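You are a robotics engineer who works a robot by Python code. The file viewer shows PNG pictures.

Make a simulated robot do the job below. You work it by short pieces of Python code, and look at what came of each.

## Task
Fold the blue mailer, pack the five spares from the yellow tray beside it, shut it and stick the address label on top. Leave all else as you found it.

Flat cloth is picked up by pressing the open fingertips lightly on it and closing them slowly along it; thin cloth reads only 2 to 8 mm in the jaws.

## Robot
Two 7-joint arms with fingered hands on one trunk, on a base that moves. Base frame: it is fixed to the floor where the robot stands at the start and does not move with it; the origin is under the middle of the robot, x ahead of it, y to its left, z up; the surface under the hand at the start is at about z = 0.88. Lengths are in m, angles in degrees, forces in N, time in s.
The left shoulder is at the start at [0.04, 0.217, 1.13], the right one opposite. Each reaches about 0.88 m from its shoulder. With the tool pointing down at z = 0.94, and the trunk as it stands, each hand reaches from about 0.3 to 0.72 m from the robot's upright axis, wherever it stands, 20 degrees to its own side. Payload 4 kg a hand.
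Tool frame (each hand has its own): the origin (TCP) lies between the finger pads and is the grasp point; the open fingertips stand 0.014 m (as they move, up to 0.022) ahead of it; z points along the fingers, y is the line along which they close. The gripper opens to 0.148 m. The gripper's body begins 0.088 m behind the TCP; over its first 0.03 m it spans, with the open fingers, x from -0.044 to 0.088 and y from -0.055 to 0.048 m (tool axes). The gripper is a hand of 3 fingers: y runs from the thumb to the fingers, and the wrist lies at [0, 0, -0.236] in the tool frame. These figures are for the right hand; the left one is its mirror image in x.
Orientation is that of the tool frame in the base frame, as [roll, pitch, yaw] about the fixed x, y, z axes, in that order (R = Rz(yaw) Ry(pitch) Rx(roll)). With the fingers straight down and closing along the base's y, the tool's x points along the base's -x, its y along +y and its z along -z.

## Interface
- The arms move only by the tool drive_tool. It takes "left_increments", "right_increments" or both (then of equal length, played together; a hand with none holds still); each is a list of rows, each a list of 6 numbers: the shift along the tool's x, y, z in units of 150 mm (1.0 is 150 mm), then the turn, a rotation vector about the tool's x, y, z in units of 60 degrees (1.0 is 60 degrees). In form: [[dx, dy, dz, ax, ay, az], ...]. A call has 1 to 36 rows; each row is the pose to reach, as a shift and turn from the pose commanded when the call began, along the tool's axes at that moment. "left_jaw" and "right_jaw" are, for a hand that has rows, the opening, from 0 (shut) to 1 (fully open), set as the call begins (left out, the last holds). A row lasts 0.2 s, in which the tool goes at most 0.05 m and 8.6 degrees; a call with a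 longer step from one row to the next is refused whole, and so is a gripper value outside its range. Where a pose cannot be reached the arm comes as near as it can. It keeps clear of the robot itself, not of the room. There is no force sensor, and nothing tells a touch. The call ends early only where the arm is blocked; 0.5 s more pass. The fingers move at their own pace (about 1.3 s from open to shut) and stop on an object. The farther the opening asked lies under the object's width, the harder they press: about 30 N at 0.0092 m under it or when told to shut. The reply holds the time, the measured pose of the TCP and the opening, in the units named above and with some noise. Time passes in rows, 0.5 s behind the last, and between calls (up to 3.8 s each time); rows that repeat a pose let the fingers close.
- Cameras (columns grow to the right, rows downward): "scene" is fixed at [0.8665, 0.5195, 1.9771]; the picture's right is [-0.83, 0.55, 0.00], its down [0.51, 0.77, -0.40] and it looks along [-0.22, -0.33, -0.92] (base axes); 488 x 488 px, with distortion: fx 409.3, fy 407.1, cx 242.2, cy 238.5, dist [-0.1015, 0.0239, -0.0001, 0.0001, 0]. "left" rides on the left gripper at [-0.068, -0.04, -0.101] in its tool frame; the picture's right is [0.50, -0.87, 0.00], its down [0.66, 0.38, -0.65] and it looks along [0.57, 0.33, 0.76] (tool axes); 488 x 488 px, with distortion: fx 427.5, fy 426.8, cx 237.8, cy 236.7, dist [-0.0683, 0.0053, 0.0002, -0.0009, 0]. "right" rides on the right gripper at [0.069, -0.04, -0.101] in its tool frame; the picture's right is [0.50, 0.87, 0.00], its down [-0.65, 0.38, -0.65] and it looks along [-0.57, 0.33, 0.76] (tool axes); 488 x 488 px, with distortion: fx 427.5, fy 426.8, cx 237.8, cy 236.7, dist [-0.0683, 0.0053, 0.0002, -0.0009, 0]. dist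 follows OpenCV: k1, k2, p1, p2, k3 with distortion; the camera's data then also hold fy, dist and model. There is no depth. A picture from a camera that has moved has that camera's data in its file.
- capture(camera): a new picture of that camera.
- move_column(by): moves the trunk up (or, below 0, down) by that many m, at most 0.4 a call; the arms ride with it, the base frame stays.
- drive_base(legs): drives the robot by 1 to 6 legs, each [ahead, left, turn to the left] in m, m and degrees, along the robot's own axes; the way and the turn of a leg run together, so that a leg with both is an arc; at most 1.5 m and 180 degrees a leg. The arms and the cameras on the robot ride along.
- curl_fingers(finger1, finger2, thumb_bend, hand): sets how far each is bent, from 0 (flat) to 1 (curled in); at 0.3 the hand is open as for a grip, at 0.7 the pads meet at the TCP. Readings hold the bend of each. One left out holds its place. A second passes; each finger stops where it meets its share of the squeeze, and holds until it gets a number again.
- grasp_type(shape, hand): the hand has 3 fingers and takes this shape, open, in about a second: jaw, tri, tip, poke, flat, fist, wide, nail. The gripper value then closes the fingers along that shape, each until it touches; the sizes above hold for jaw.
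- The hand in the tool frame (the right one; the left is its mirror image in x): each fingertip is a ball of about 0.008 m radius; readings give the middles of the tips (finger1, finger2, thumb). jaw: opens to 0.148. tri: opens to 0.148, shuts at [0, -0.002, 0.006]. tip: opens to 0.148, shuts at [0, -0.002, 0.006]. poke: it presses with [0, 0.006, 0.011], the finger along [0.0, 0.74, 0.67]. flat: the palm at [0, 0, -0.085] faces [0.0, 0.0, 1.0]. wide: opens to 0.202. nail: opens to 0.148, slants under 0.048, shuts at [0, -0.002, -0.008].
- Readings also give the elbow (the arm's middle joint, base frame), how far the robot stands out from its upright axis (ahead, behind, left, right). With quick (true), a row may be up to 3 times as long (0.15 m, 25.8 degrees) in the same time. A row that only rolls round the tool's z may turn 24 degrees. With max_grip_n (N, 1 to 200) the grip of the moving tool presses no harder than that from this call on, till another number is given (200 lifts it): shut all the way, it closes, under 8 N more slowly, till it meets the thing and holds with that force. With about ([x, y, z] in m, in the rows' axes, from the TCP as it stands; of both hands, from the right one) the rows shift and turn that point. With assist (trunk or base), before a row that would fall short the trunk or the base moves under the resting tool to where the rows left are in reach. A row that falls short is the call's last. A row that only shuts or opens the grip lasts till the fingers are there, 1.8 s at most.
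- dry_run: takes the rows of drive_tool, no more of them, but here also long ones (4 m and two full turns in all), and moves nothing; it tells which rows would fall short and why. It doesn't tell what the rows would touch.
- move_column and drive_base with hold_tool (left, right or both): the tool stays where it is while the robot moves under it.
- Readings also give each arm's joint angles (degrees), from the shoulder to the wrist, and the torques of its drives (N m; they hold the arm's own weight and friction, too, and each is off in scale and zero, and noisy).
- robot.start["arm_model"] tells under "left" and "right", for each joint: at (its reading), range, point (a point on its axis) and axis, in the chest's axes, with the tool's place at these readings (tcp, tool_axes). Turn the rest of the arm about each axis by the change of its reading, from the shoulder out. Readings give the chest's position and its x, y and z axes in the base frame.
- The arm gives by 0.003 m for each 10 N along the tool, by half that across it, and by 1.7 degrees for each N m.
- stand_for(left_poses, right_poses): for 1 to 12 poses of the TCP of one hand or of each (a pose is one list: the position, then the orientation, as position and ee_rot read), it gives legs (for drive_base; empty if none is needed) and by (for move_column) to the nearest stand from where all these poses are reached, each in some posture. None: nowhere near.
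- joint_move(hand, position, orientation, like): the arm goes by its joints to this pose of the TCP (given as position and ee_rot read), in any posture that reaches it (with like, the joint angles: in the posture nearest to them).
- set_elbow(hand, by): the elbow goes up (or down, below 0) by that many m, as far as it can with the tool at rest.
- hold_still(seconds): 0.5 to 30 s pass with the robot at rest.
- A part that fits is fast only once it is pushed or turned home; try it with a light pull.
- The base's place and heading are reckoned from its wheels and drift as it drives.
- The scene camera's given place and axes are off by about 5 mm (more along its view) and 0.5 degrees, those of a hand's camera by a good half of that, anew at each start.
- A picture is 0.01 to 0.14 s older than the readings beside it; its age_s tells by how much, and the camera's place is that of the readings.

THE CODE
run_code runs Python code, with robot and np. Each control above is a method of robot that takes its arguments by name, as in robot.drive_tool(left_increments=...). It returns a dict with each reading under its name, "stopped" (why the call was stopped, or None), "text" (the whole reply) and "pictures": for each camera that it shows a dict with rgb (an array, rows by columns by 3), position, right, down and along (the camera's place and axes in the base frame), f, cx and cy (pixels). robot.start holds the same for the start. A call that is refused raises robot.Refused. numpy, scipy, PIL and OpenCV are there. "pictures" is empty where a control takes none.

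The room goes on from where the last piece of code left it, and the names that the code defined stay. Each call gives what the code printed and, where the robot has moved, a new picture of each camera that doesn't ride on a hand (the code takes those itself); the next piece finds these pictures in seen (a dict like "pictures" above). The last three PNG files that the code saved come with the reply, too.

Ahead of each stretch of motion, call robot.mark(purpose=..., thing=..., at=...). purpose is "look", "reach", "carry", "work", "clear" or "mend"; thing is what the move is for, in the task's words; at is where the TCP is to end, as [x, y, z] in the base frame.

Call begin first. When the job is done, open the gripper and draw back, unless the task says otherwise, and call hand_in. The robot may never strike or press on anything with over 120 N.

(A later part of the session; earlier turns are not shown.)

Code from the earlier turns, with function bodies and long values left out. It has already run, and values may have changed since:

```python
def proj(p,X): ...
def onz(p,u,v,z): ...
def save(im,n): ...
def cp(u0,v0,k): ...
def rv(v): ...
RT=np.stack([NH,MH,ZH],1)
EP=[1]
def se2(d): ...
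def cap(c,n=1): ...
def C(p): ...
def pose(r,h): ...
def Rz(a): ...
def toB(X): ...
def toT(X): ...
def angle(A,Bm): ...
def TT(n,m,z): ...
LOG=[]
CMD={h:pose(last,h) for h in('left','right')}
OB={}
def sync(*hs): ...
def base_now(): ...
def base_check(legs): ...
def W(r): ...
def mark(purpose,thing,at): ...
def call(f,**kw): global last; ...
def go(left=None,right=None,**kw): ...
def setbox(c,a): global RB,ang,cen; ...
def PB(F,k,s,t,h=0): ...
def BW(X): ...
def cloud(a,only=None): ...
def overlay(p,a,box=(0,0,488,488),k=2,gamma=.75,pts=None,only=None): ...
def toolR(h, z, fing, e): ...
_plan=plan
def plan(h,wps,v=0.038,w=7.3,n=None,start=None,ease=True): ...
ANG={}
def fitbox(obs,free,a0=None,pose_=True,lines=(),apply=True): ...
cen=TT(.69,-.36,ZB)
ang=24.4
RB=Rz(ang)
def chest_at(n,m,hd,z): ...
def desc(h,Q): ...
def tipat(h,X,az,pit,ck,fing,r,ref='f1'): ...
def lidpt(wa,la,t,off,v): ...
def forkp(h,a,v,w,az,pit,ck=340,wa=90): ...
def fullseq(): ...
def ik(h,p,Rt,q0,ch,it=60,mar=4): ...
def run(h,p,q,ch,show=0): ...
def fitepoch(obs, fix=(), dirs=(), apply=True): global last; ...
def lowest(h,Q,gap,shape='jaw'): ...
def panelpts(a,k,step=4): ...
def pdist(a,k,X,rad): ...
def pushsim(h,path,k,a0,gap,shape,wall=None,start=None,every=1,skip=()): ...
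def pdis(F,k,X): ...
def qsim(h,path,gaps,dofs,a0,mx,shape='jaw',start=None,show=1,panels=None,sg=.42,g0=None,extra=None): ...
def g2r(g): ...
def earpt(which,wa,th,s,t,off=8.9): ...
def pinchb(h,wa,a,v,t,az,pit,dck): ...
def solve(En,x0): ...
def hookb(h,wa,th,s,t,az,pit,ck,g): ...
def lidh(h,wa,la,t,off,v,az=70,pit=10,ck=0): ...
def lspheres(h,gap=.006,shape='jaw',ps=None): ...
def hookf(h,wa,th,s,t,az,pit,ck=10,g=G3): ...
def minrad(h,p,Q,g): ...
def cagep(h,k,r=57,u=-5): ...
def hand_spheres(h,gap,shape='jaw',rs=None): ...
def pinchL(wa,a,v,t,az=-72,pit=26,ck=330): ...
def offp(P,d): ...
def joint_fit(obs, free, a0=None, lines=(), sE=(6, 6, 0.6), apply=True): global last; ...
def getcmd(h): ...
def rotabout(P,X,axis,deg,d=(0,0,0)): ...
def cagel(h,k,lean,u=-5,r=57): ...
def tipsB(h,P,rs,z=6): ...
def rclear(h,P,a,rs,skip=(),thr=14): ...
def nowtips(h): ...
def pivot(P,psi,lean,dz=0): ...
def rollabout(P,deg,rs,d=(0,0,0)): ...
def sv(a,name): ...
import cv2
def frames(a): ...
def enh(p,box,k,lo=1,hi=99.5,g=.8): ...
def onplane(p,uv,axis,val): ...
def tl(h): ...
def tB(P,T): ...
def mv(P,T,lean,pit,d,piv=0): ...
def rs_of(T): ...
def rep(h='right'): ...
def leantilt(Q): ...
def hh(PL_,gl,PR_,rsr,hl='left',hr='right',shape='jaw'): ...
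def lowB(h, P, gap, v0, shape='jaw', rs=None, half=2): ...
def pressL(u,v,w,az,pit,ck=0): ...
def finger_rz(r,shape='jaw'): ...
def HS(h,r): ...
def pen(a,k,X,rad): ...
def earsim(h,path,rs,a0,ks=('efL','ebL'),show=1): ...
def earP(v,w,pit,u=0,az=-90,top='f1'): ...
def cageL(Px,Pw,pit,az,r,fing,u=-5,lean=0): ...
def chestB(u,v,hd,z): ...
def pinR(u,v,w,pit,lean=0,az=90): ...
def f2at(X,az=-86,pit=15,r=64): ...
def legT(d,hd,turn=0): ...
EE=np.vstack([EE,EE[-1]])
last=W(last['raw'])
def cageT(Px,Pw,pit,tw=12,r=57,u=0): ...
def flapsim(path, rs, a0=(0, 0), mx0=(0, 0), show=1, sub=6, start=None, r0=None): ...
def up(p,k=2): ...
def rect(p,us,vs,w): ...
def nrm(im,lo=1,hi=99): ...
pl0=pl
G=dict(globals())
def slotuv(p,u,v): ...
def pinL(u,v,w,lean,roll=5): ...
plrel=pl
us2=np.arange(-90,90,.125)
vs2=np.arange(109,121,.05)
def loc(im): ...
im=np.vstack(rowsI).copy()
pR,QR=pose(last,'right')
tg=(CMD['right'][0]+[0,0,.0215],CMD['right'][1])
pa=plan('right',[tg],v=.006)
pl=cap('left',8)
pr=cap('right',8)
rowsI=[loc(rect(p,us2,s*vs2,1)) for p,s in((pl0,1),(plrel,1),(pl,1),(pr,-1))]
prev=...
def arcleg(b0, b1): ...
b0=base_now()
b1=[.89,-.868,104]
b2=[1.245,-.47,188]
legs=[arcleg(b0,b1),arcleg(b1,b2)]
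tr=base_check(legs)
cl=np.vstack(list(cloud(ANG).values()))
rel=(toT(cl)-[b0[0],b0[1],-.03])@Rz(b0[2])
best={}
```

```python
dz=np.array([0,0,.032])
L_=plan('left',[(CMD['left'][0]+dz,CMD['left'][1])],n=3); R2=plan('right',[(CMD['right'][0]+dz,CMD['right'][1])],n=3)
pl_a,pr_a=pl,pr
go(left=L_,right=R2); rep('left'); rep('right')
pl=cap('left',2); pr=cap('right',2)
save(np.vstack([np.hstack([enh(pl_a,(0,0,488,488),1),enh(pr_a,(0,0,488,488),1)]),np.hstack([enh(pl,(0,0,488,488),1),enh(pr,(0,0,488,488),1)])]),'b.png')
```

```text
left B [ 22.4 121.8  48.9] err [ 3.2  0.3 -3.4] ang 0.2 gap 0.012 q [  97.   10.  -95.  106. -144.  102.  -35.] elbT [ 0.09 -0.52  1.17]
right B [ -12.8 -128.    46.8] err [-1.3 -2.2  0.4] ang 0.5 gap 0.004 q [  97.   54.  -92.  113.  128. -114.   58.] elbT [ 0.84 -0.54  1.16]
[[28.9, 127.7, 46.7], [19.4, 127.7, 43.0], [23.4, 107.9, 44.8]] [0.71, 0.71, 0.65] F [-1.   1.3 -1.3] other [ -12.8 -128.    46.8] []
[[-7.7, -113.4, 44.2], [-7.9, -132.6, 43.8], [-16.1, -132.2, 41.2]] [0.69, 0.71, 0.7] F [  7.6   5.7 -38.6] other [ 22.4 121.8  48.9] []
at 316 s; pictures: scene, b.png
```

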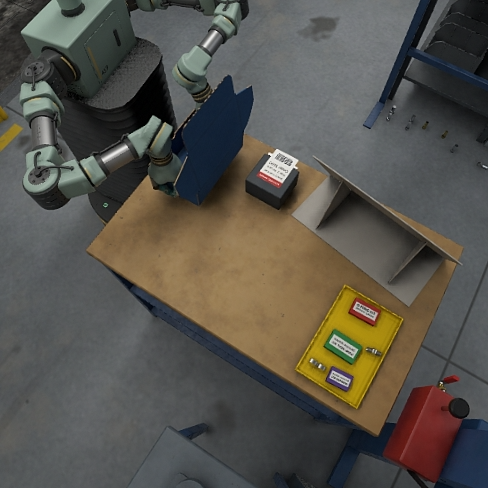

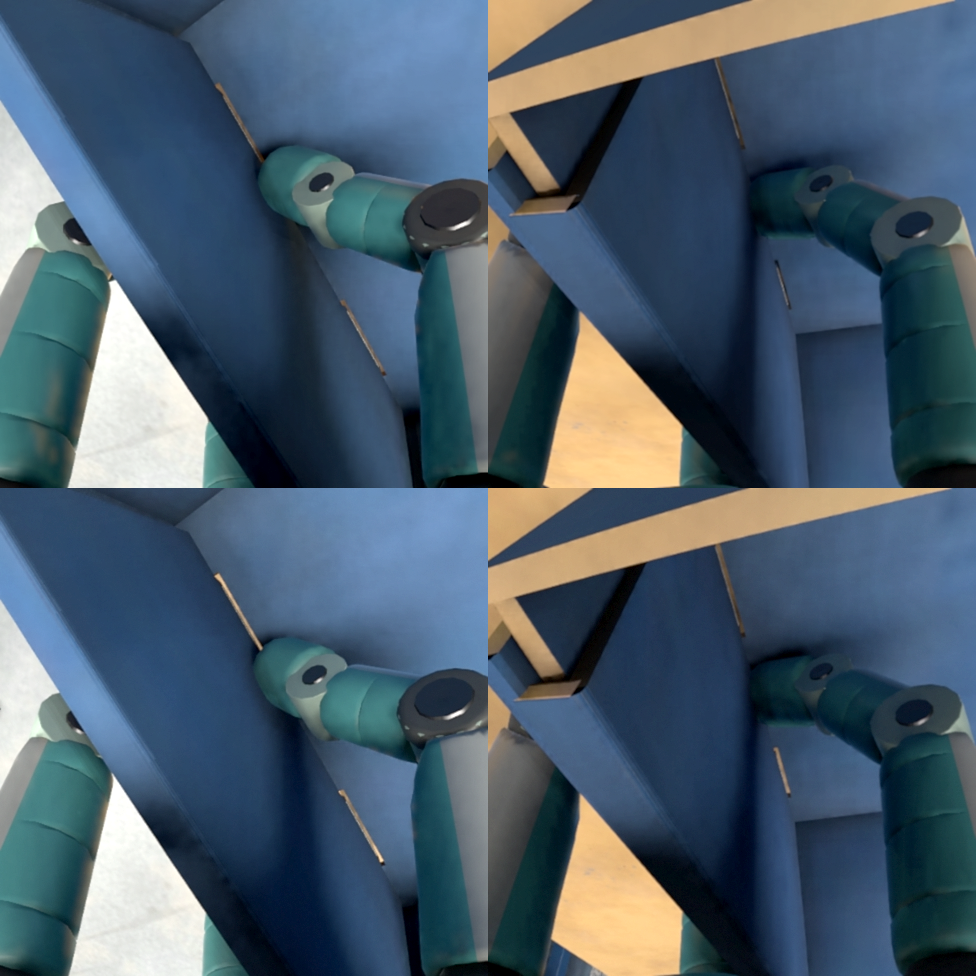

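```python
b_before=base_now(); cen_before=cen.copy(); ang_before=ang
relL=toB(pose(last,'left')[0]); relR=toB(pose(last,'right')[0])
cmd_rel={h:(toB(CMD[h][0]),RB.T@CMD[h][1]) for h in CMD}
call('drive_base',legs=legs)
EP[0]+=1; EE=np.vstack([EE,EE[-1]]); last=W(last['raw']); sync()
b=base_now(); print(b, last['text'][:300])
dth=b[2]-b_before[2]; cT=Rz(dth)@(toT(cen_before)-[b_before[0],b_before[1],0])+[b[0],b[1],0]
setbox(TT(*cT),ang_before+dth)
for h in CMD: CMD[h]=(BW(cmd_rel[h][0]),RB@cmd_rel[h][1]); print(h,((CMD[h][0]-pose(last,h)[0])@RB*1000).round(1))
ps=cap('scene',4); pl=cap('left',2); pr=cap('right',2)
cen0=cen.copy(); cen=cen+[0,0,.031]
save(overlay(ps,ANG,(0,100,300,400),3),'a.png'); cen=cen0
save(np.hstack([enh(pl,(0,0,488,488),1),enh(pr,(0,0,488,488),1)]),'b.png')
```

```text
[   1.24993079   -0.46588738 -170.59023617] time_s: 323.2
left_position: [0.8933, -0.1797, 0.932]
left_ee_rot: [177.4, 26.9, 22.4]
left_finger_gap: 0.0115
left_shape: wide
left_bend: [0.71, 0.71, 0.65]
left_fingertips: [[-0.004, 0.0051, 0.0045], [0.0059, 0.0054, 0.0039], [-0.0003, -0.0139, 0.0041]]
left_joint angles: [97.0, 9.9, -95.2, 105.6,
box T [ 0.7421 -0.3881  0.8821] yaw T -175.71
left [-1.   0.4  2.4]
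right [ 2.1  2.1 -0.1]
at 323 s; pictures: scene, a.png, b.png
```

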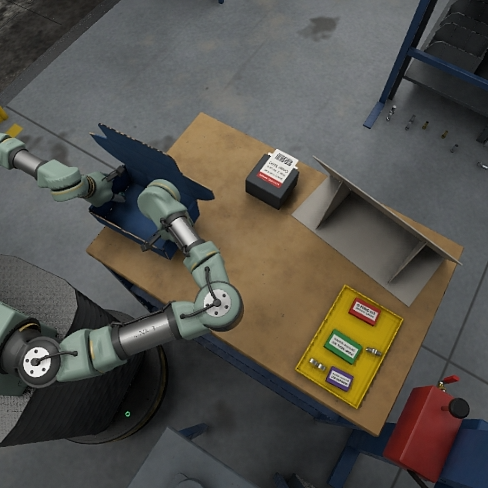

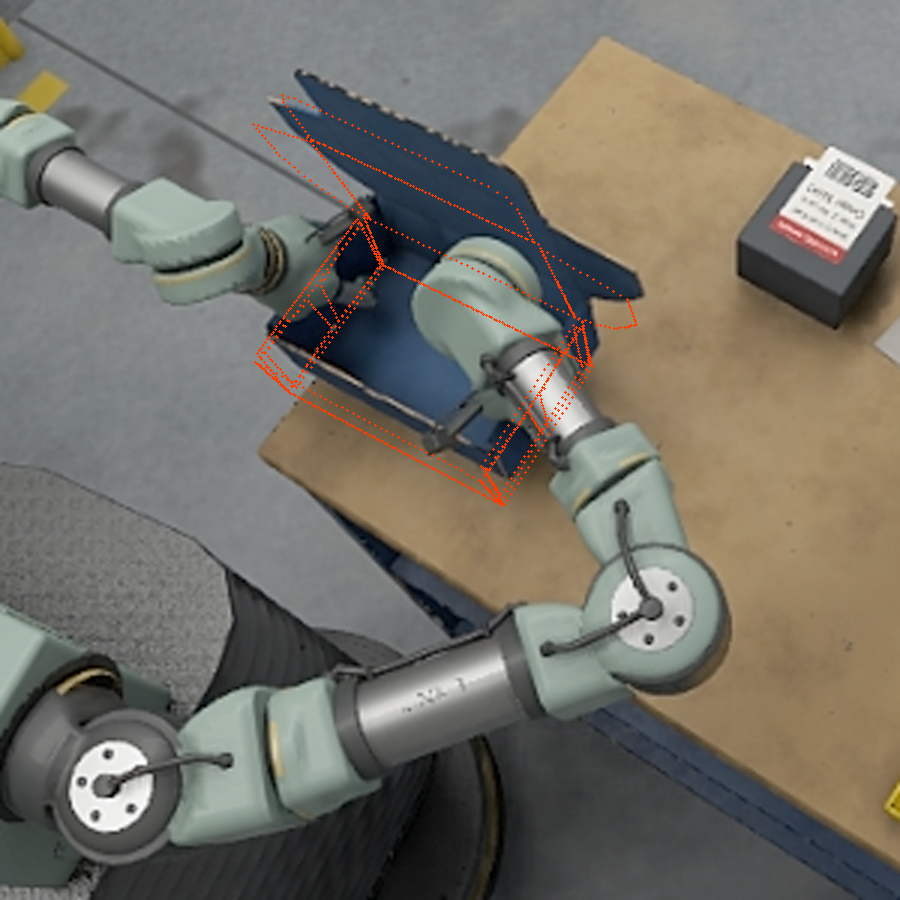

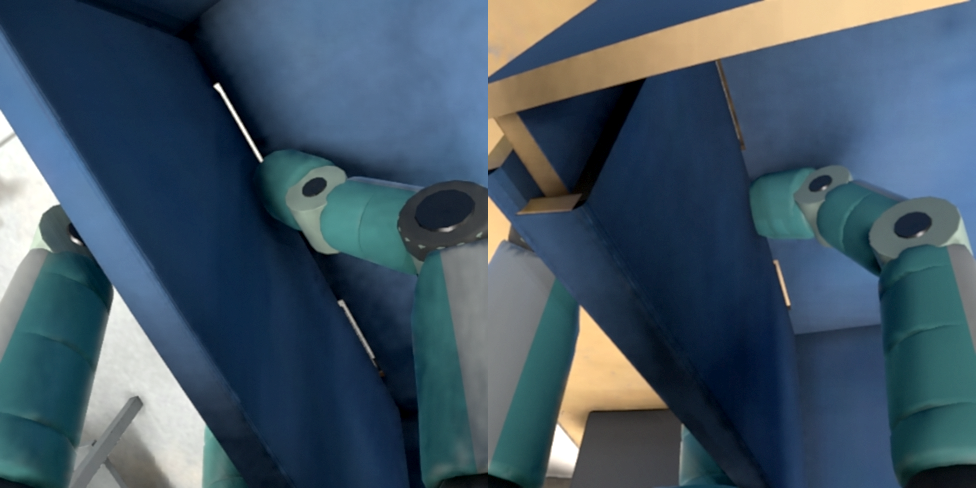

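```python
ps=cap('scene',8)
save(enh(ps,(75,110,225,270),7,g=.6),'a.png'); save(enh(ps,(0,300,260,488),4,g=.5),'b.png')
```

```text
at 323 s; pictures: a.png, b.png
```

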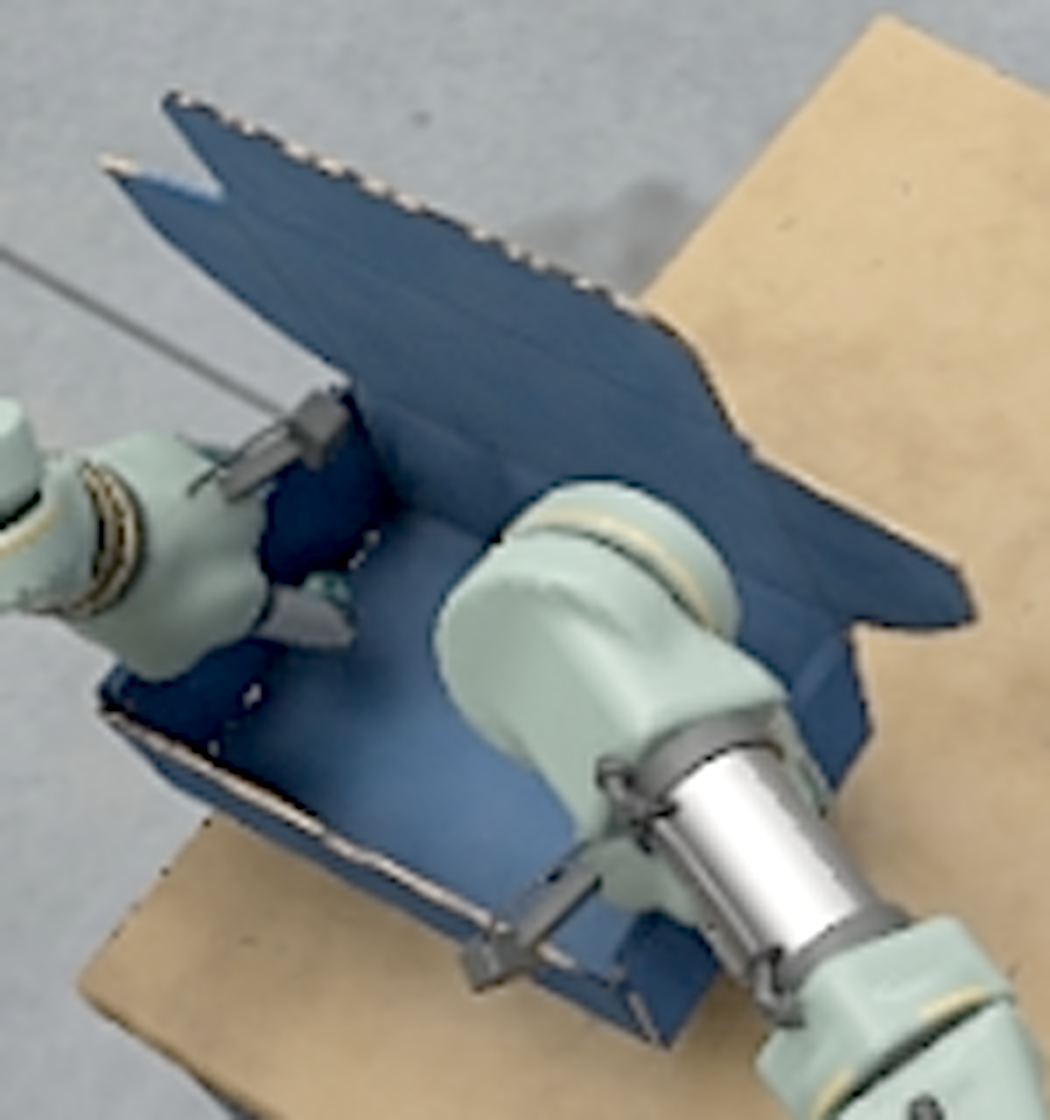

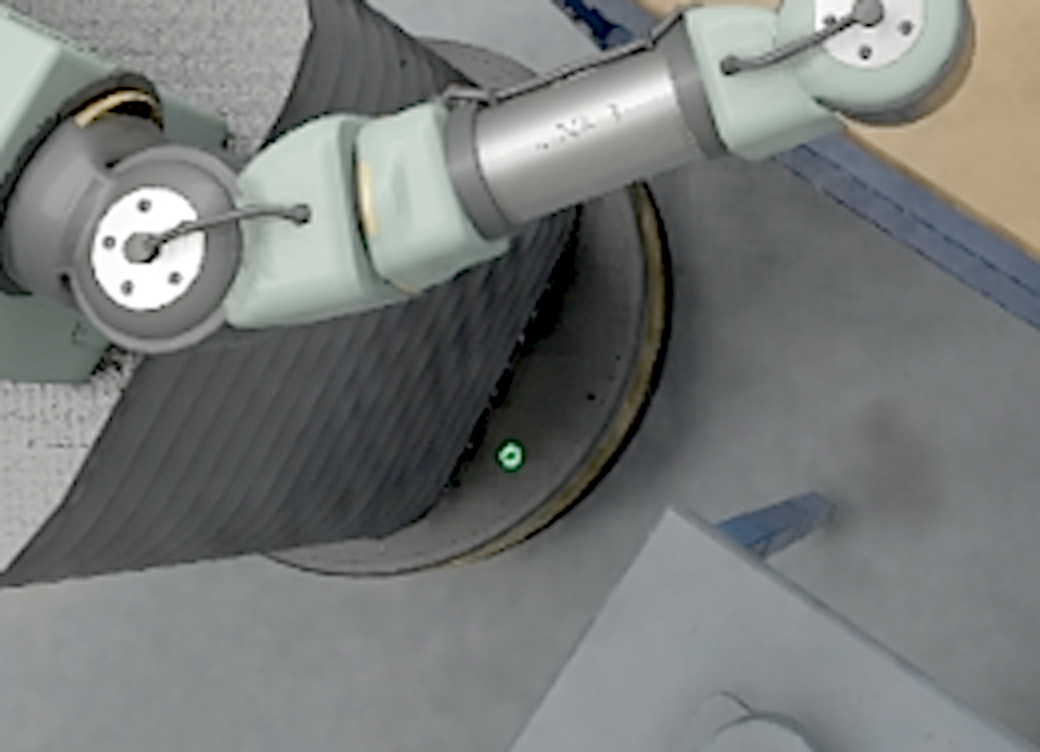

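```python
c=cp(75,110,7)
obs=[('dustL',74,122,ps,c(100,160)),('dustR',74,122,ps,c(960,568)),('dustR',74,67,ps,c(976,618)),('front',82.5,120,ps,c(102,710)),('base',-80,-123,ps,c(668,1048)),('front',82.5,-120,ps,c(628,992)),('base',80,-123.5,ps,c(874,727)),('tuck',74,98,ps,c(170,92))]
cen0,ang0=cen.copy(),ang
setbox(cen0+[0,0,.031],ang0); a=fitbox(obs,['lid','front'])
save(overlay(ps,ANG,(75,110,225,270),6),'a.png')
cen1,ang1=cen-[0,0,.031],ang
def reframe(c0,a0,c1,a1):
    # the odometry was off by the move that takes pose 0 to pose 1
    global last
    dR=Rz(a1-a0); R0,t0=se2(EE[EP[0]]); t=dR@(t0-c0*[1,1,0])+c1*[1,1,0]
    EE[EP[0]]=[t[0],t[1],EE[EP[0]][2]+np.radians(a1-a0)]; last=W(last['raw'])
    for h in CMD: CMD[h]=(dR@(CMD[h][0]-c0)+c1,dR@CMD[h][1])
reframe(cen0,ang0,cen1,ang1); setbox(cen1,ang1); print(base_now(), toB(pose(last,'left')[0]),toB(pose(last,'right')[0]))
b=base_now(); im=enh(ps,(0,300,260,488),4,g=.5)
for z,col in((.1,(255,0,0)),(.25,(0,255,0))):
  for t in np.arange(0,360,4):
    u,v=proj(C(ps),TT(b[0]+.276*np.cos(np.radians(t)),b[1]+.276*np.sin(np.radians(t)),z)); cv2.circle(im,(int((u+.5)*4),int((v-300+.5)*4)),2,col,-1)
save(im,'b.png')
```

```text
box T [ 0.7421 -0.3881  0.9131] yaw T -175.71
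res [-0.3  0.4 -0.  -0.7  0.7  0.7 -0.4  0.2  0.5  0.2 -1.5 -1.3  0.6  0.4
  0.3  0.2] shift B [26.5  6.1] turn -0.20 {'lid': np.float64(11.2), 'front': np.float64(85.8)}
box T [ 0.7162 -0.3962  0.9131] yaw T -175.91
box T [ 0.7162 -0.3962  0.8821] yaw T -175.91
[   1.22369484   -0.4757302  -170.78765732] [ 20.32471402 121.09464698  49.92380682] [ -13.71602979 -128.00251832   46.52380682]
at 323 s; pictures: a.png, b.png
```

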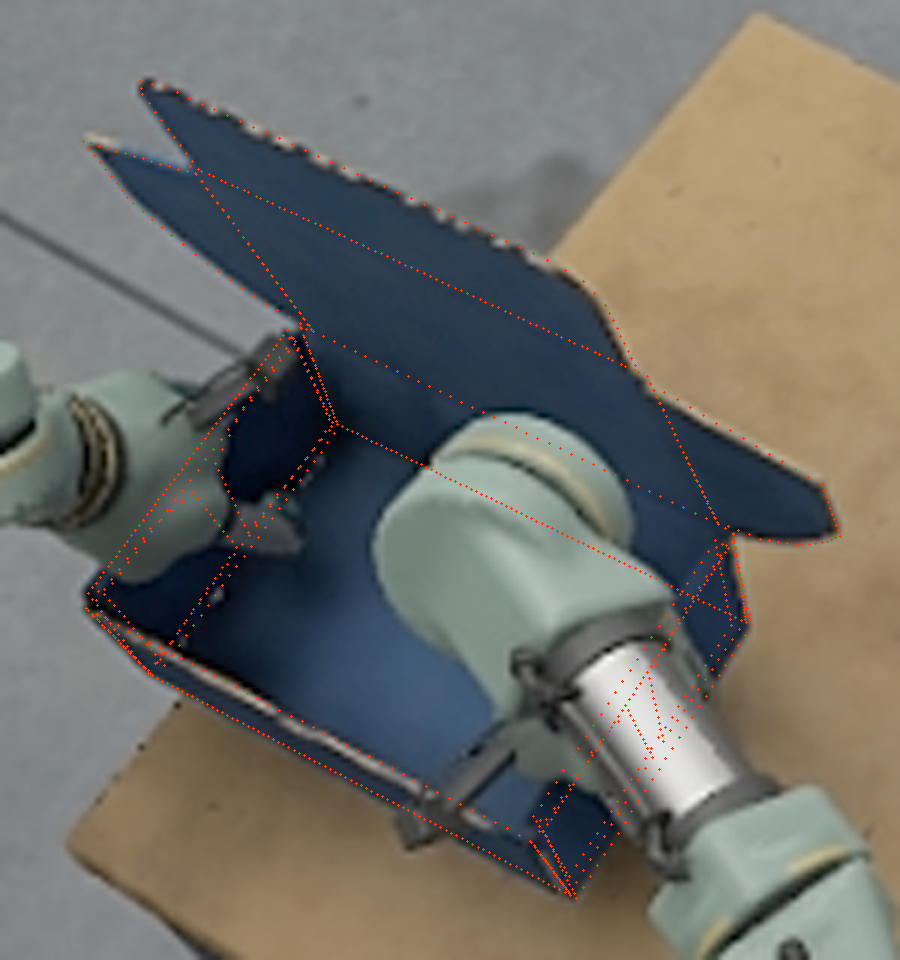

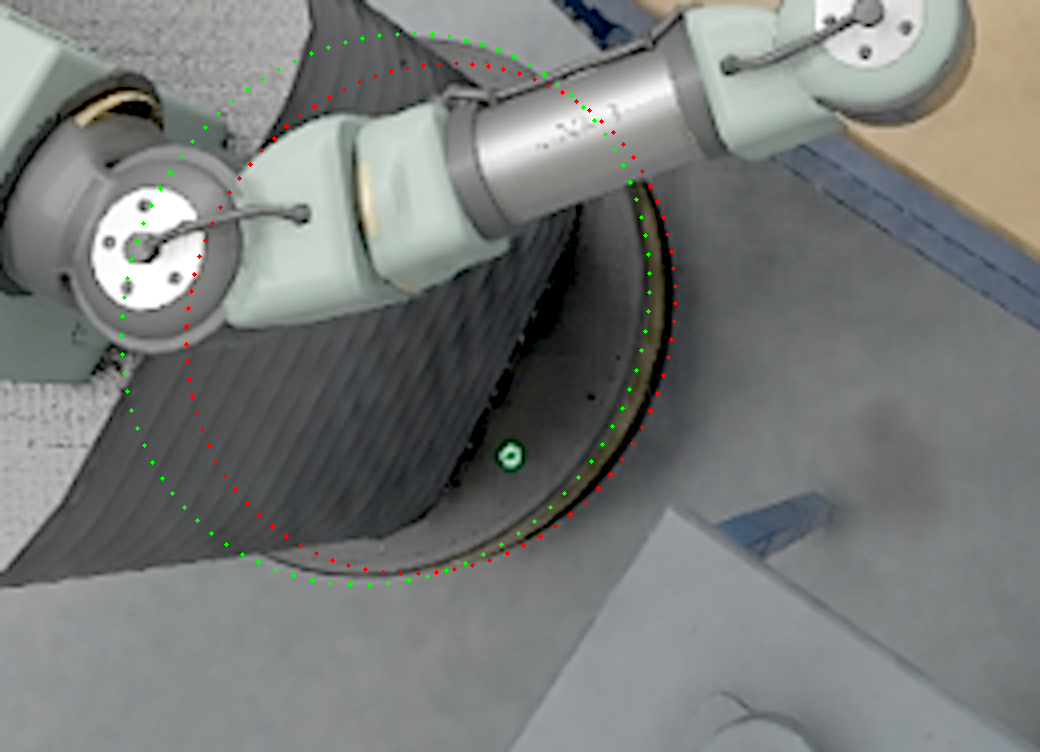

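```python
ps=cap('scene',12)
save(enh(ps,(290,280,410,412),9,g=.8),'a.png')
G=dict(globals()); print([(k,v['cam'],v['ep'],toT(C(v)['position']).round(2).tolist()) for k,v in G.items() if isinstance(v,dict) and 'rgb' in v and 'cam' in v and v['cam']!='scene'])
```

```text
Traceback (most recent call last):
  File "code241", line 3, in <module>
    G=dict(globals()); print([(k,v['cam'],v['ep'],toT(C(v)['position']).round(2).tolist()) for k,v in G.items() if isinstance(v,dict) and 'rgb' in v and 'cam' in v and v['cam']!='scene'])
                                          ~^^^^^^
KeyError: 'ep'
at 323 s; pictures: a.png
```

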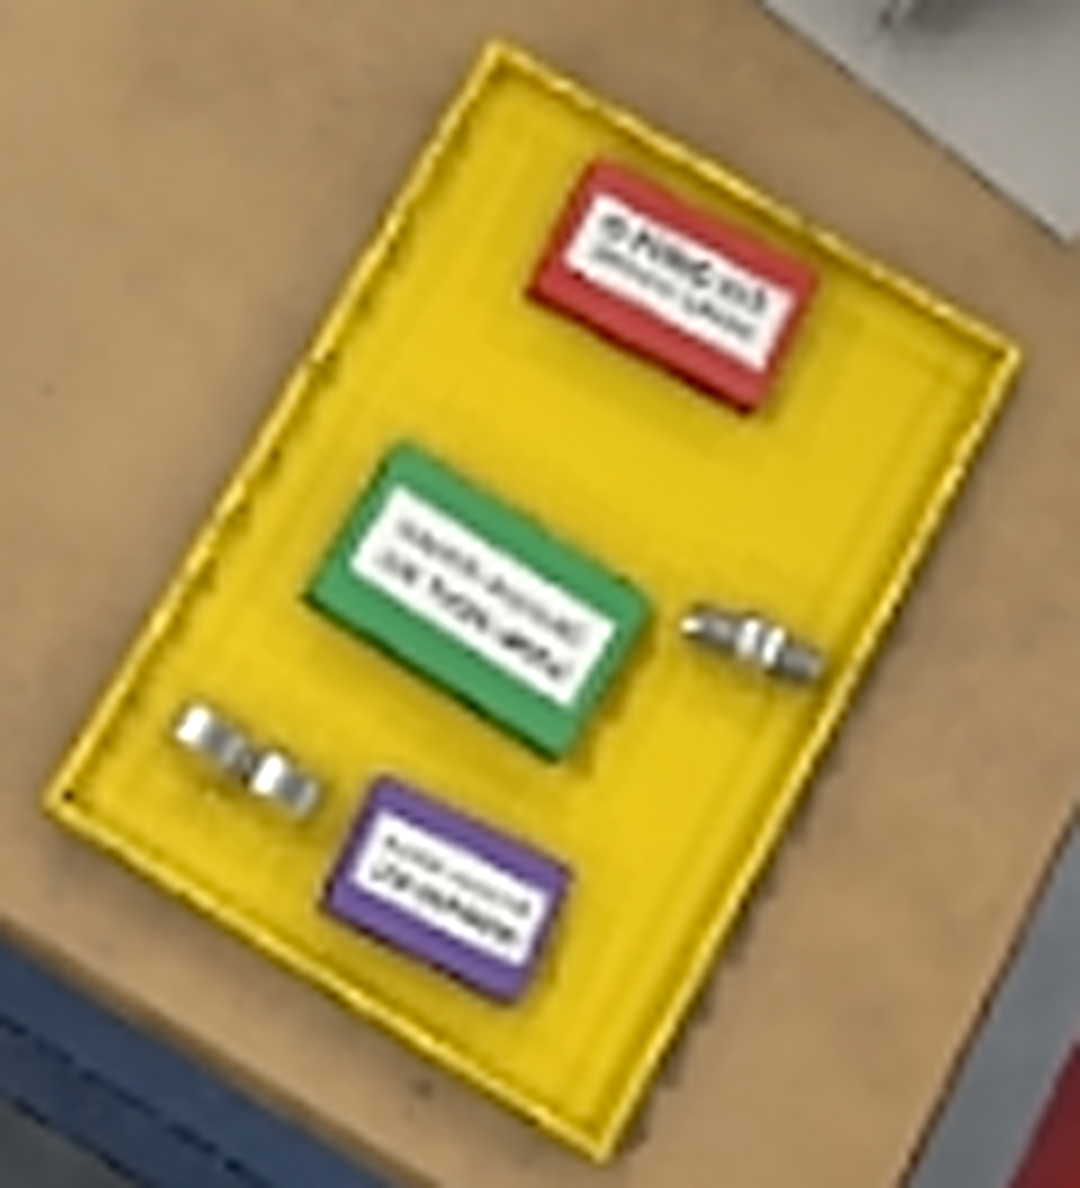

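```python
for r in (8,20,30,50,70,82,95): print(r,(finger_rz(r,'jaw')*1000).round(0).tolist())
c=cp(290,280,9); pc=C(ps); PT={}
PT['tray']=[c(*x) for x in [(497,35),(1025,350),(603,1165),(42,803)]]
PT['red']=[c(*x) for x in [(595,155),(820,262),(755,402),(527,283)]]
PT['green']=[c(*x) for x in [(402,438),(655,595),(558,755),(305,592)]]
PT['purple']=[c(*x) for x in [(382,772),(577,868),(520,998),(322,897)]]
PT['fit1']=[c(182,718),c(318,800)]; PT['fit2']=[c(682,620),c(825,672)]
ps_tray=ps; IT={}
for k,v in PT.items():
    X=np.array([toT(onz(pc,*uv,.896 if len(v)==4 else .891)) for uv in v])
    if len(v)==4:
        d=(X[1]-X[0]+X[2]-X[3])/2; e=(X[3]-X[0]+X[2]-X[1])/2; IT[k]=dict(c=X.mean(0),L=np.linalg.norm(d),Wd=np.linalg.norm(e),az=np.degrees(np.arctan2(d[1],d[0])))
    else: d=X[1]-X[0]; IT[k]=dict(c=X.mean(0),L=np.linalg.norm(d),Wd=.016,az=np.degrees(np.arctan2(d[1],d[0])))
    print(k,{a:np.round(b,4) for a,b in IT[k].items()})
def vert(yaz,tilt=0,taz=0):
    # tool straight down, y along azimuth yaz (table axes); tilt: the fingers point that much toward taz
    y=np.array([np.cos(np.radians(yaz)),np.sin(np.radians(yaz)),0]); z=np.array([0,0,-1.]); Q=np.stack([np.cross(y,z),y,z],1)
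    ax=np.cross(z,[np.cos(np.radians(taz)),np.sin(np.radians(taz)),0]); return RT@rv(ax*np.radians(tilt))@Q
q0=np.array(last['right_joint angles'])
for A in [(1.195,-.355,192),(1.195,-.365,197),(1.2,-.36,188)]:
  for zc in (1.127,1.18):
    ch=chest_at(*A,zc); o=[]
    for nm,p,ya in [('fit1',(.814,.212),180),('fit2',(.707,.32),165),('purple',(.818,.25),-95),('green',(.73,.247),180),('red',(.625,.22),-95)]:
        q=q0.copy(); 
        for t in np.linspace(0,1,12):
            P=TT(*(np.array([.69,-.18,1.02])*(1-t)+t*np.array([*p,.897]))); y0=-35; yy=ya if ya<0 else ya-360
            q,e,P_=ik('right',P,vert(y0+(yy-y0)*t),q,ch)
        o.append(f'{nm} {e*1000:.0f} {q.round().astype(int).tolist()}')
    print(A,zc,' | '.join(o))
yv=toT(pose(last,'right')[1][:,1]); print(np.degrees(np.arctan2(yv[1],yv[0])))
```

```text
8 [[32.0, -88.0], [40.0, -39.0], [24.0, -11.0], [8.0, 6.0]]
20 [[32.0, -88.0], [49.0, -41.0], [33.0, -13.0], [20.0, 6.0]]
30 [[32.0, -88.0], [54.0, -43.0], [41.0, -14.0], [30.0, 6.0]]
50 [[32.0, -88.0], [62.0, -48.0], [56.0, -16.0], [50.0, 6.0]]
70 [[32.0, -88.0], [61.0, -47.0], [71.0, -17.0], [70.0, 6.0]]
82 [[32.0, -88.0], [60.0, -47.0], [80.0, -17.0], [82.0, 6.0]]
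95 [[32.0, -88.0], [62.0, -48.0], [81.0, -22.0], [95.0, -3.0]]
tray {'c': array([0.7245, 0.2583, 0.896 ]), 'L': np.float64(0.1799), 'Wd': np.float64(0.2701), 'az': np.float64(88.7434)}
red {'c': array([0.6262, 0.2504, 0.896 ]), 'L': np.float64(0.0735), 'Wd': np.float64(0.0472), 'az': np.float64(93.7326)}
green {'c': array([0.7405, 0.244 , 0.896 ]), 'L': np.float64(0.0838), 'Wd': np.float64(0.0548), 'az': np.float64(88.3511)}
purple {'c': array([0.8167, 0.2743, 0.896 ]), 'L': np.float64(0.0602), 'Wd': np.float64(0.0395), 'az': np.float64(94.8007)}
fit1 {'c': array([0.8152, 0.2101, 0.891 ]), 'L': np.float64(0.0441), 'Wd': np.float64(0.016), 'az': np.float64(90.2959)}
fit2 {'c': array([0.711 , 0.3196, 0.891 ]), 'L': np.float64(0.0432), 'Wd': np.float64(0.016), 'az': np.float64(101.0816)}
(1.195, -0.355, 192) 1.127 fit1 0 [91, 104, -90, 99, 126, -111, 43] | fit2 0 [90, 80, -88, 44, 125, -111, 26] | purple 0 [85, 104, -86, 91, 126, -109, -51] | green 0 [90, 90, -89, 75, 126, -111, 32] | red 0 [82, 70, -74, 49, 121, -116, -56]
(1.195, -0.355, 192) 1.18 fit1 0 [75, 103, -88, 98, 119, -92, 34] | fit2 0 [75, 79, -82, 42, 124, -101, 21] | purple 0 [69, 104, -85, 91, 121, -89, -60] | green 0 [75, 89, -84, 74, 122, -97, 26] | red 0 [72, 69, -69, 48, 117, -108, -61]
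(1.195, -0.365, 197) 1.127 fit1 0 [89, 112, -89, 98, 126, -111, 39] | fit2 0 [89, 87, -88, 42, 125, -111, 23] | purple 0 [90, 112, -89, 90, 126, -111, -54] | green 0 [89, 97, -88, 74, 126, -111, 29] | red 0 [82, 78, -77, 50, 123, -114, -59]
(1.195, -0.365, 197) 1.18 fit1 0 [74, 111, -91, 97, 119, -88, 29] | fit2 0 [73, 86, -84, 40, 128, -99, 16] | purple 0 [74, 110, -92, 89, 122, -88, -64] | green 0 [73, 97, -86, 73, 124, -94, 21] | red 0 [70, 77, -72, 49, 120, -104, -64]
(1.2, -0.36, 188) 1.127 fit1 0 [92, 97, -91, 96, 126, -111, 43] | fit2 0 [89, 71, -88, 34, 124, -111, 22] | purple 0 [81, 97, -82, 88, 126, -109, -51] | green 0 [90, 83, -90, 70, 126, -111, 31] | red 0 [83, 61, -72, 39, 118, -117, -60]
(1.2, -0.36, 188) 1.18 fit1 0 [76, 96, -87, 95, 119, -95, 35] | fit2 0 [78, 70, -80, 32, 121, -104, 18] | purple 0 [66, 97, -79, 87, 121, -93, -59] | green 0 [76, 82, -83, 69, 121, -100, 26] | red 0 [75, 60, -67, 38, 113, -110, -65]
-131.1033492054152
at 323 s; pictures: none, as the robot has not moved
```

```python
def lidA(alpha,phi=0,th=0,back=86.4):
    a=dict(ANG); a.update(back=back,lid=180-back-alpha,dustL=phi,dustR=phi,tuck=th); return a
def dustP(h,a,s=52,t=112,tau=15,fing='th',side=-1,yawoff=0):
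    # pinch on the dust flap from its front edge; side -1: the named finger on the outer face
    F=frames(a); k='dustL' if h=='left' else 'dustR'; o,e1,e2,n=F[k]
    z=-e2*np.cos(np.radians(tau))-e1*np.sin(np.radians(tau)); Q=toolR(h,z,fing,side*n)
    return BW(PB(F,k,s,t))-Q@[0,-.002*0,.006],Q
def track(h,poses,q,ch,n=8,start=None):
    out=[]; P0=start
    for P in poses:
        seq=[P] if P0 is None else _plan(h,[P],.038,7.3,n,P0,False)
        e=0
        for p,Q in seq: q,e_,P_=ik(h,p,Q,q,ch); e=max(e,e_)
        out.append((q.copy(),e,P_)); P0=P
    return out
cenS,angS=cen.copy(),ang
A=(1.205,-.362,187); setbox(TT(.70,-.31,cen[2]),182+24.4)
for h in ('right','left'):
  for side in (-1,1):
    for zc in (1.2,1.3):
      ch=chest_at(*A,zc); st=(BW(cmd_rel[h][0]+[0,0,120]),RB@cmd_rel[h][1]); tau=15 if side<0 else 30
      ps_=[dustP(h,lidA(al,ph),tau=tau,side=side) for al,ph in((82,0),(80,50),(78,97),(62,97),(48,97))]
      o=track(h,[st]+ps_,np.array(last[h+'_joint angles']),ch,n=14)
      print(h,side,zc,' | '.join(f'{e*1000:.0f} {q.round().astype(int).tolist()}' for q,e,_ in (o[1],o[3],o[5])))
setbox(cenS,angS)
```

```text
box T [ 0.7    -0.31    0.8821] yaw T 182.00
right -1 1.2 0 [83, 49, -59, 90, 134, -125, -92] | 0 [102, 48, -90, 125, 112, -111, 35] | 58 [105, 38, -121, 140, 71, -112, 71]
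right -1 1.3 0 [72, 51, -62, 94, 120, -108, -102] | 0 [81, 48, -83, 127, 96, -113, 36] | 21 [81, 41, -125, 140, 47, -124, 79]
right 1 1.2 0 [93, 57, -79, 87, 140, -96, 62] | 104 [141, 44, -143, 118, 107, -52, 168] | 63 [13, 18, -34, 140, 0, -106, 168]
right 1 1.3 0 [78, 58, -74, 89, 129, -86, 55] | 13 [26, -17, 7, 137, 44, -157, 145] | 20 [-2, 25, -31, 140, -6, -88, 168]
left -1 1.2 0 [97, 22, -81, 80, -115, 103, 21] | 0 [102, 14, -91, 107, -140, 109, 151] | 70 [105, 11, -103, 125, -160, 112, 168]
left -1 1.3 0 [85, 23, -82, 84, -121, 95, 25] | 0 [89, 13, -94, 109, -153, 108, 154] | 104 [95, 9, -109, 116, -160, 103, 168]
left 1 1.2 0 [99, 29, -90, 82, -91, 81, -160] | 0 [110, 11, -103, 118, -150, 104, -9] | 44 [128, -19, -136, 130, -160, 99, 47]
left 1 1.3 0 [91, 30, -95, 84, -91, 69, -158] | 0 [103, 7, -116, 118, -159, 97, 4] | 82 [114, -19, -143, 120, -160, 93, 46]
box T [ 0.7162 -0.3962  0.8821] yaw T -175.91
at 323 s; pictures: none, as the robot has not moved
```

```python
def drive(legs,carry=False,**kw):
    global EE,last
    b0=base_now(); c0,a0=cen.copy(),ang; rel={h:(toT(CMD[h][0]),RT.T@CMD[h][1]) for h in CMD}
    call('drive_base',legs=legs,**kw)
    EP[0]+=1; EE=np.vstack([EE,EE[-1]]); last=W(last['raw']); b=base_now(); dth=(b[2]-b0[2]+180)%360-180
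    mvp=lambda X: Rz(dth)@(X-[b0[0],b0[1],0])+[b[0],b[1],0]
    for h in CMD: CMD[h]=(TT(*mvp(rel[h][0])),RT@Rz(dth)@rel[h][1])
    if carry: setbox(TT(*mvp(toT(c0))),a0+dth)
    print('base',b.round(4)); return b
b0=base_now(); leg=arcleg(b0,[1.205,-.362,-173]); print(leg); base_check([leg])
drive([leg],carry=True)
d=RB.T@(TT(.708,-.312,cen[2])-cen); print(d)
dv=RB@np.array([d[0],d[1],0])
mark('carry','blue mailer',CMD['right'][0]+dv-[0,0,.033])
pp={}
for h,dzz in (('left',.032),('right',.034)):
    p,Q=CMD[h]; pp[h]=plan(h,[(p+dv*.85-[0,0,.014],Q),(p+dv-[0,0,dzz],Q)],n=5)
setbox(cen+dv,ang); r0=last
go(left=pp['left'],right=pp['right']); rep('left'); rep('right')
ps=cap('scene',6); save(overlay(ps,ANG,(85,130,255,300),6),'a.png')
```

```text
[0.0025, -0.1152, -2.21]
end [   1.205   -0.362 -172.998] min table dist 0.315 {('left', 'table'): (np.float64(0.036), 'f2tip'), ('right', 'table'): (np.float64(0.036), 'f1tip')}
box T [ 0.697  -0.2638  0.8821] yaw T -177.61
base [   1.2019   -0.3584 -172.4877]
[-0.00902716  0.04857958  0.        ]
box T [ 0.708  -0.312   0.8821] yaw T -177.61
left B [ 20.4 120.5  19.5] err [ 1.1 -1.  -0.8] ang 0.3 gap 0.0114 q [  94.   17.  -98.  113. -147.  100.  -33.] elbT [ 0.85 -0.7   1.15]
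right B [ -16.9 -129.3   15.3] err [-5.3 -3.4  2.9] ang 1.2 gap 0.0039 q [  93.   48.  -93.  116.  123. -110.   64.] elbT [0.84 0.07 1.14]
[[26.4, 125.2, 17.5], [18.0, 125.5, 13.6], [21.4, 106.6, 15.4]] [0.71, 0.71, 0.65] F [-0.4 -1.7  1. ] other [ -16.9 -129.3   15.3] []
[[-11.5, -114.9, 12.1], [-12.1, -134.1, 11.4], [-20.2, -133.4, 9.6]] [0.69, 0.71, 0.7] F [ 1.3  3.2 -2.2] other [ 20.4 120.5  19.5] []
at 327 s; pictures: scene, a.png
```

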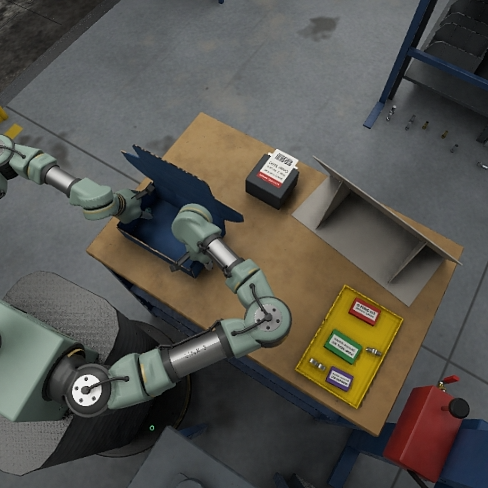

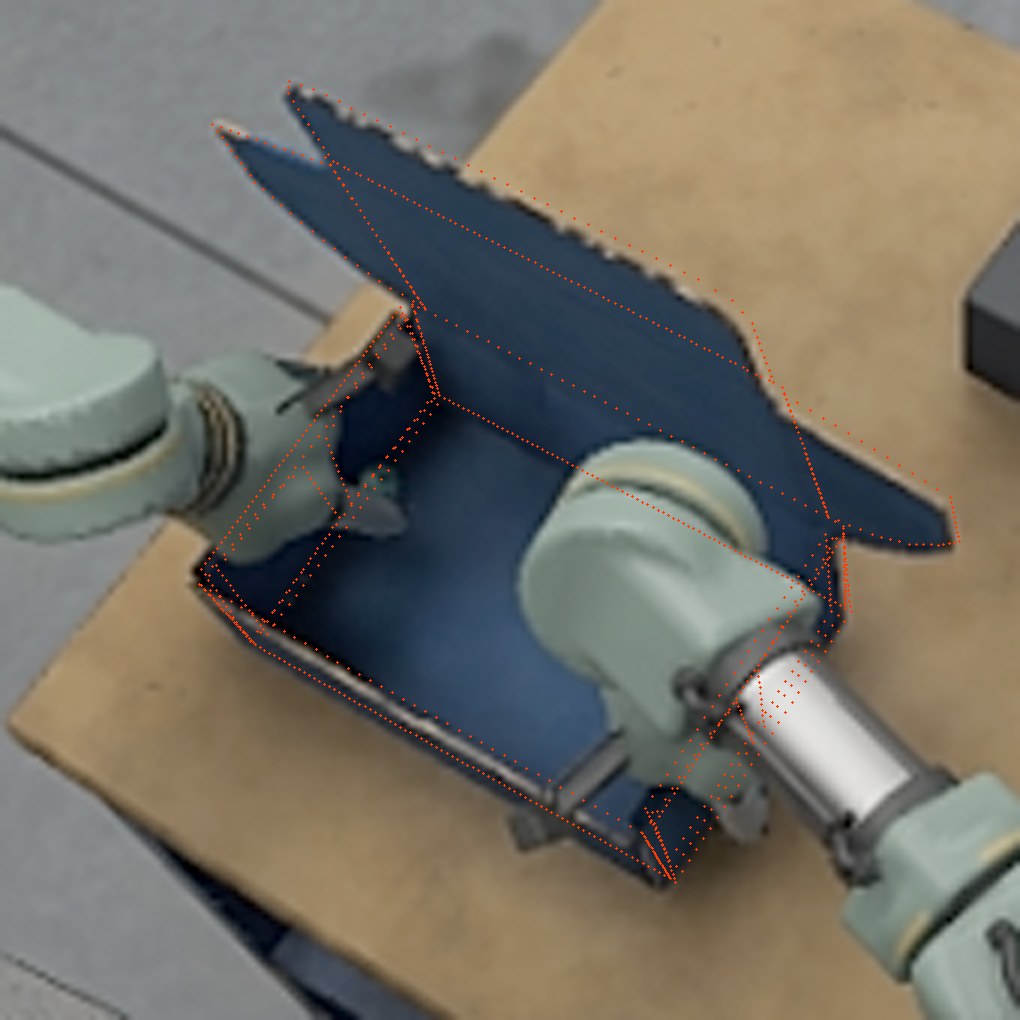

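```python
pl=cap('left',8); pr=cap('right',8); ps=cap('scene',12)
rowsI=[loc(rect(p,us2,s*np.arange(106,124,.075),1)) for p,s in((pl,1),(pr,-1))]
save(np.vstack(rowsI),'b.png'); save(enh(ps,(110,135,255,290),7,g=.55),'a.png')
```

```text
at 327 s; pictures: b.png, a.png
```

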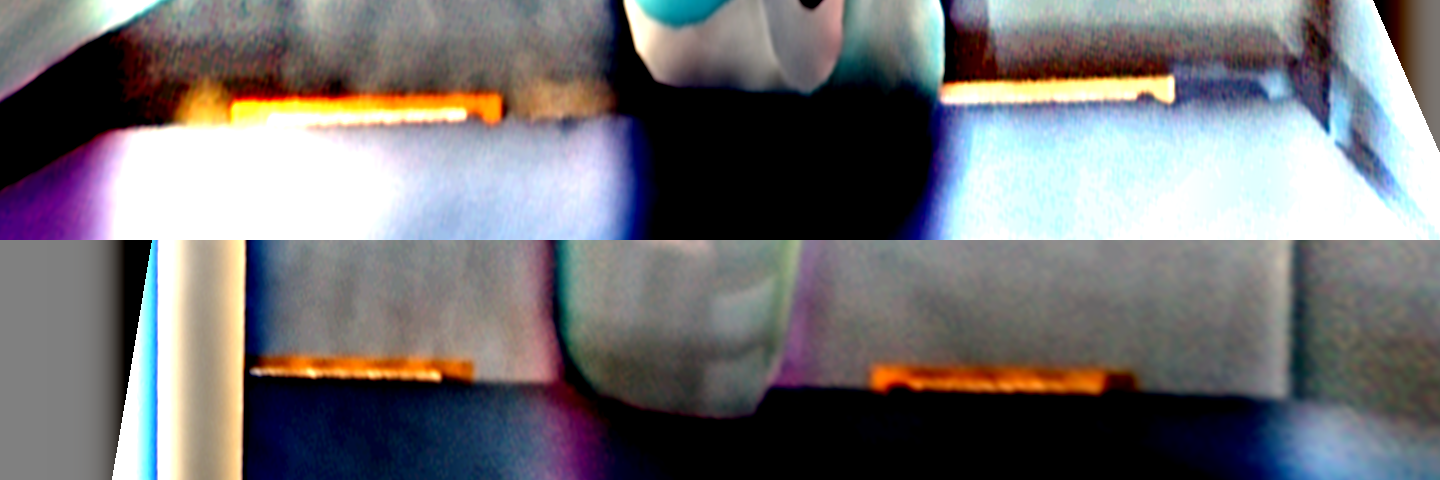

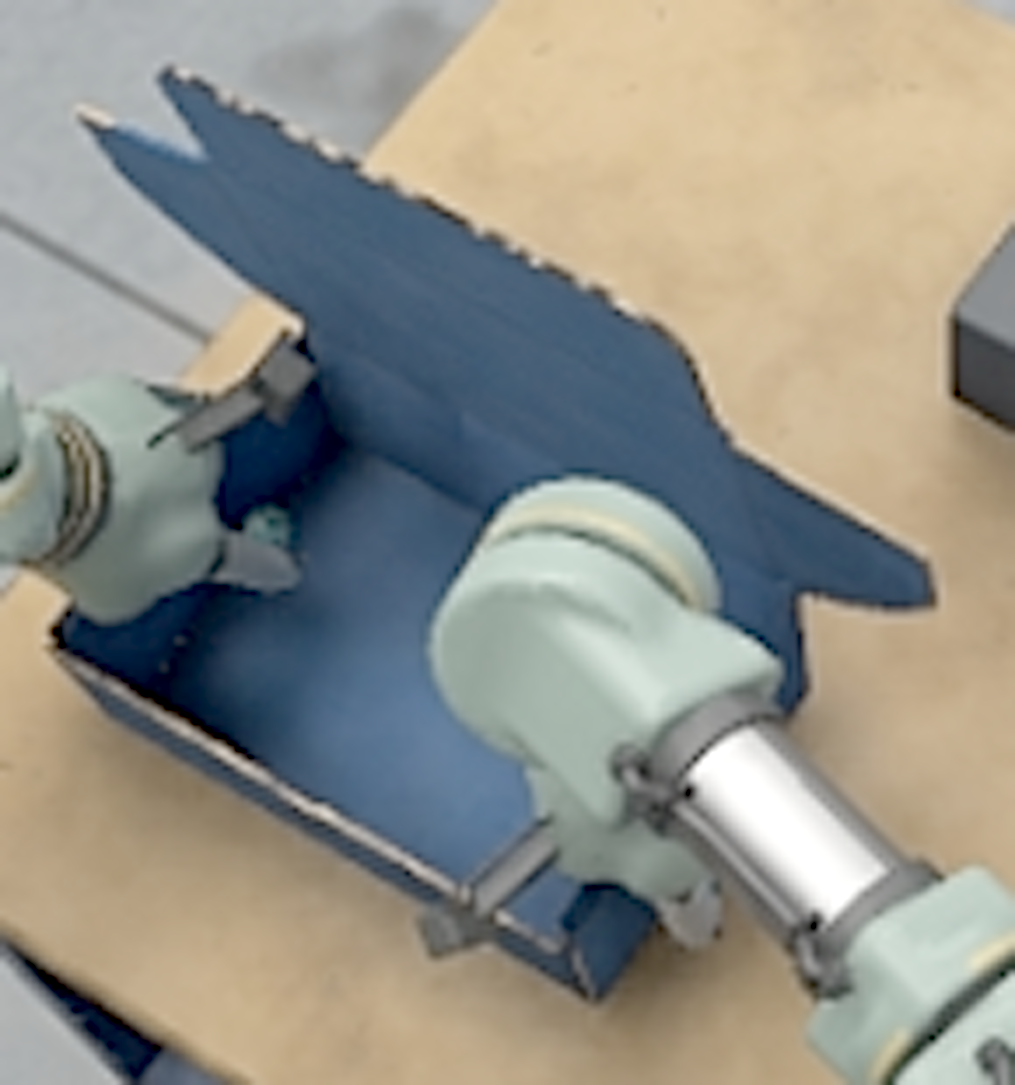

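```python
c=cp(110,135,7)
obs=[('base',-59,114.3,pl,slotuv(pl,-61.1,113.6)),('base',-25.7,114.3,pl,slotuv(pl,-27.4,113.0)),('base',59,114.3,pl,slotuv(pl,56.6,111.7)),
     ('base',-25.7,-114.3,pr,slotuv(pr,-30.75,-115.15)),('base',25.7,-114.3,pr,slotuv(pr,18.75,-115.4)),('base',59,-114.3,pr,slotuv(pr,52.25,-115.8)),
     ('dustL',74,122,ps,c(78,110)),('dustR',74,122,ps,c(928,560)),('dustR',74,67,ps,c(936,603)),('front',82.5,120,ps,c(52,648)),('base',-80,-123,ps,c(598,1002)),('base',80,-123.5,ps,c(806,692)),('tuck',74,98,ps,c(168,68))]
a=joint_fit(obs,['lid','front'],sE=(5,5,.4)); print(base_now())
# hand envelope inside the box
def handpts(rs,rad=(.012,.012,.0105,.008)):
    out=[]
    for r,az in zip(rs,(30,150,-90)):
        J=finger_rz(r,'jaw')*1000; e=np.array([np.cos(np.radians(az)),np.sin(np.radians(az))])
        for i in range(3):
            for t in np.linspace(0,1,5,endpoint=(i==2)):
                q=J[i]+t*(J[i+1]-J[i]); out.append([*(e*q[0]),q[1],1000*(rad[i]+t*(rad[i+1]-rad[i]))])
    return np.array(out)
for nm,rs in dict(green_w=(36,36,62),red_l=(26,26,84),purple_l=(24,24,72),fit=(26,26,26)).items():
    H=handpts(rs); H=H[H[:,2]>-80]; print(nm,'x',(H[:,0]+H[:,3]).max().round(),'y',(H[:,1]-H[:,3]).min().round(),(H[:,1]+H[:,3]).max().round())
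```

```text
res [-0.1 -1.   0.1 -0.2 -0.2  0.5 -0.  -0.7 -0.   0.3 -0.1 -0.1 -1.1  0.1
 -0.4 -0.4  0.3  1.3 -0.1 -0.1  0.7  0.6  1.5 -0.6 -0.2 -0.6] shift [-3.9  0.6] turn -0.82 drift [-0.5  1.8] -0.25 {'lid': 11.2, 'front': 86.6}
box T [ 0.7119 -0.3124  0.8821] yaw T -178.42
[   1.20228204   -0.36225788 -172.74129676]
green_w x 61.0 y -76.0 41.0
red_l x 57.0 y -92.0 38.0
purple_l x 56.0 y -83.0 38.0
fit x 57.0 y -64.0 38.0
at 327 s; pictures: none, as the robot has not moved
```

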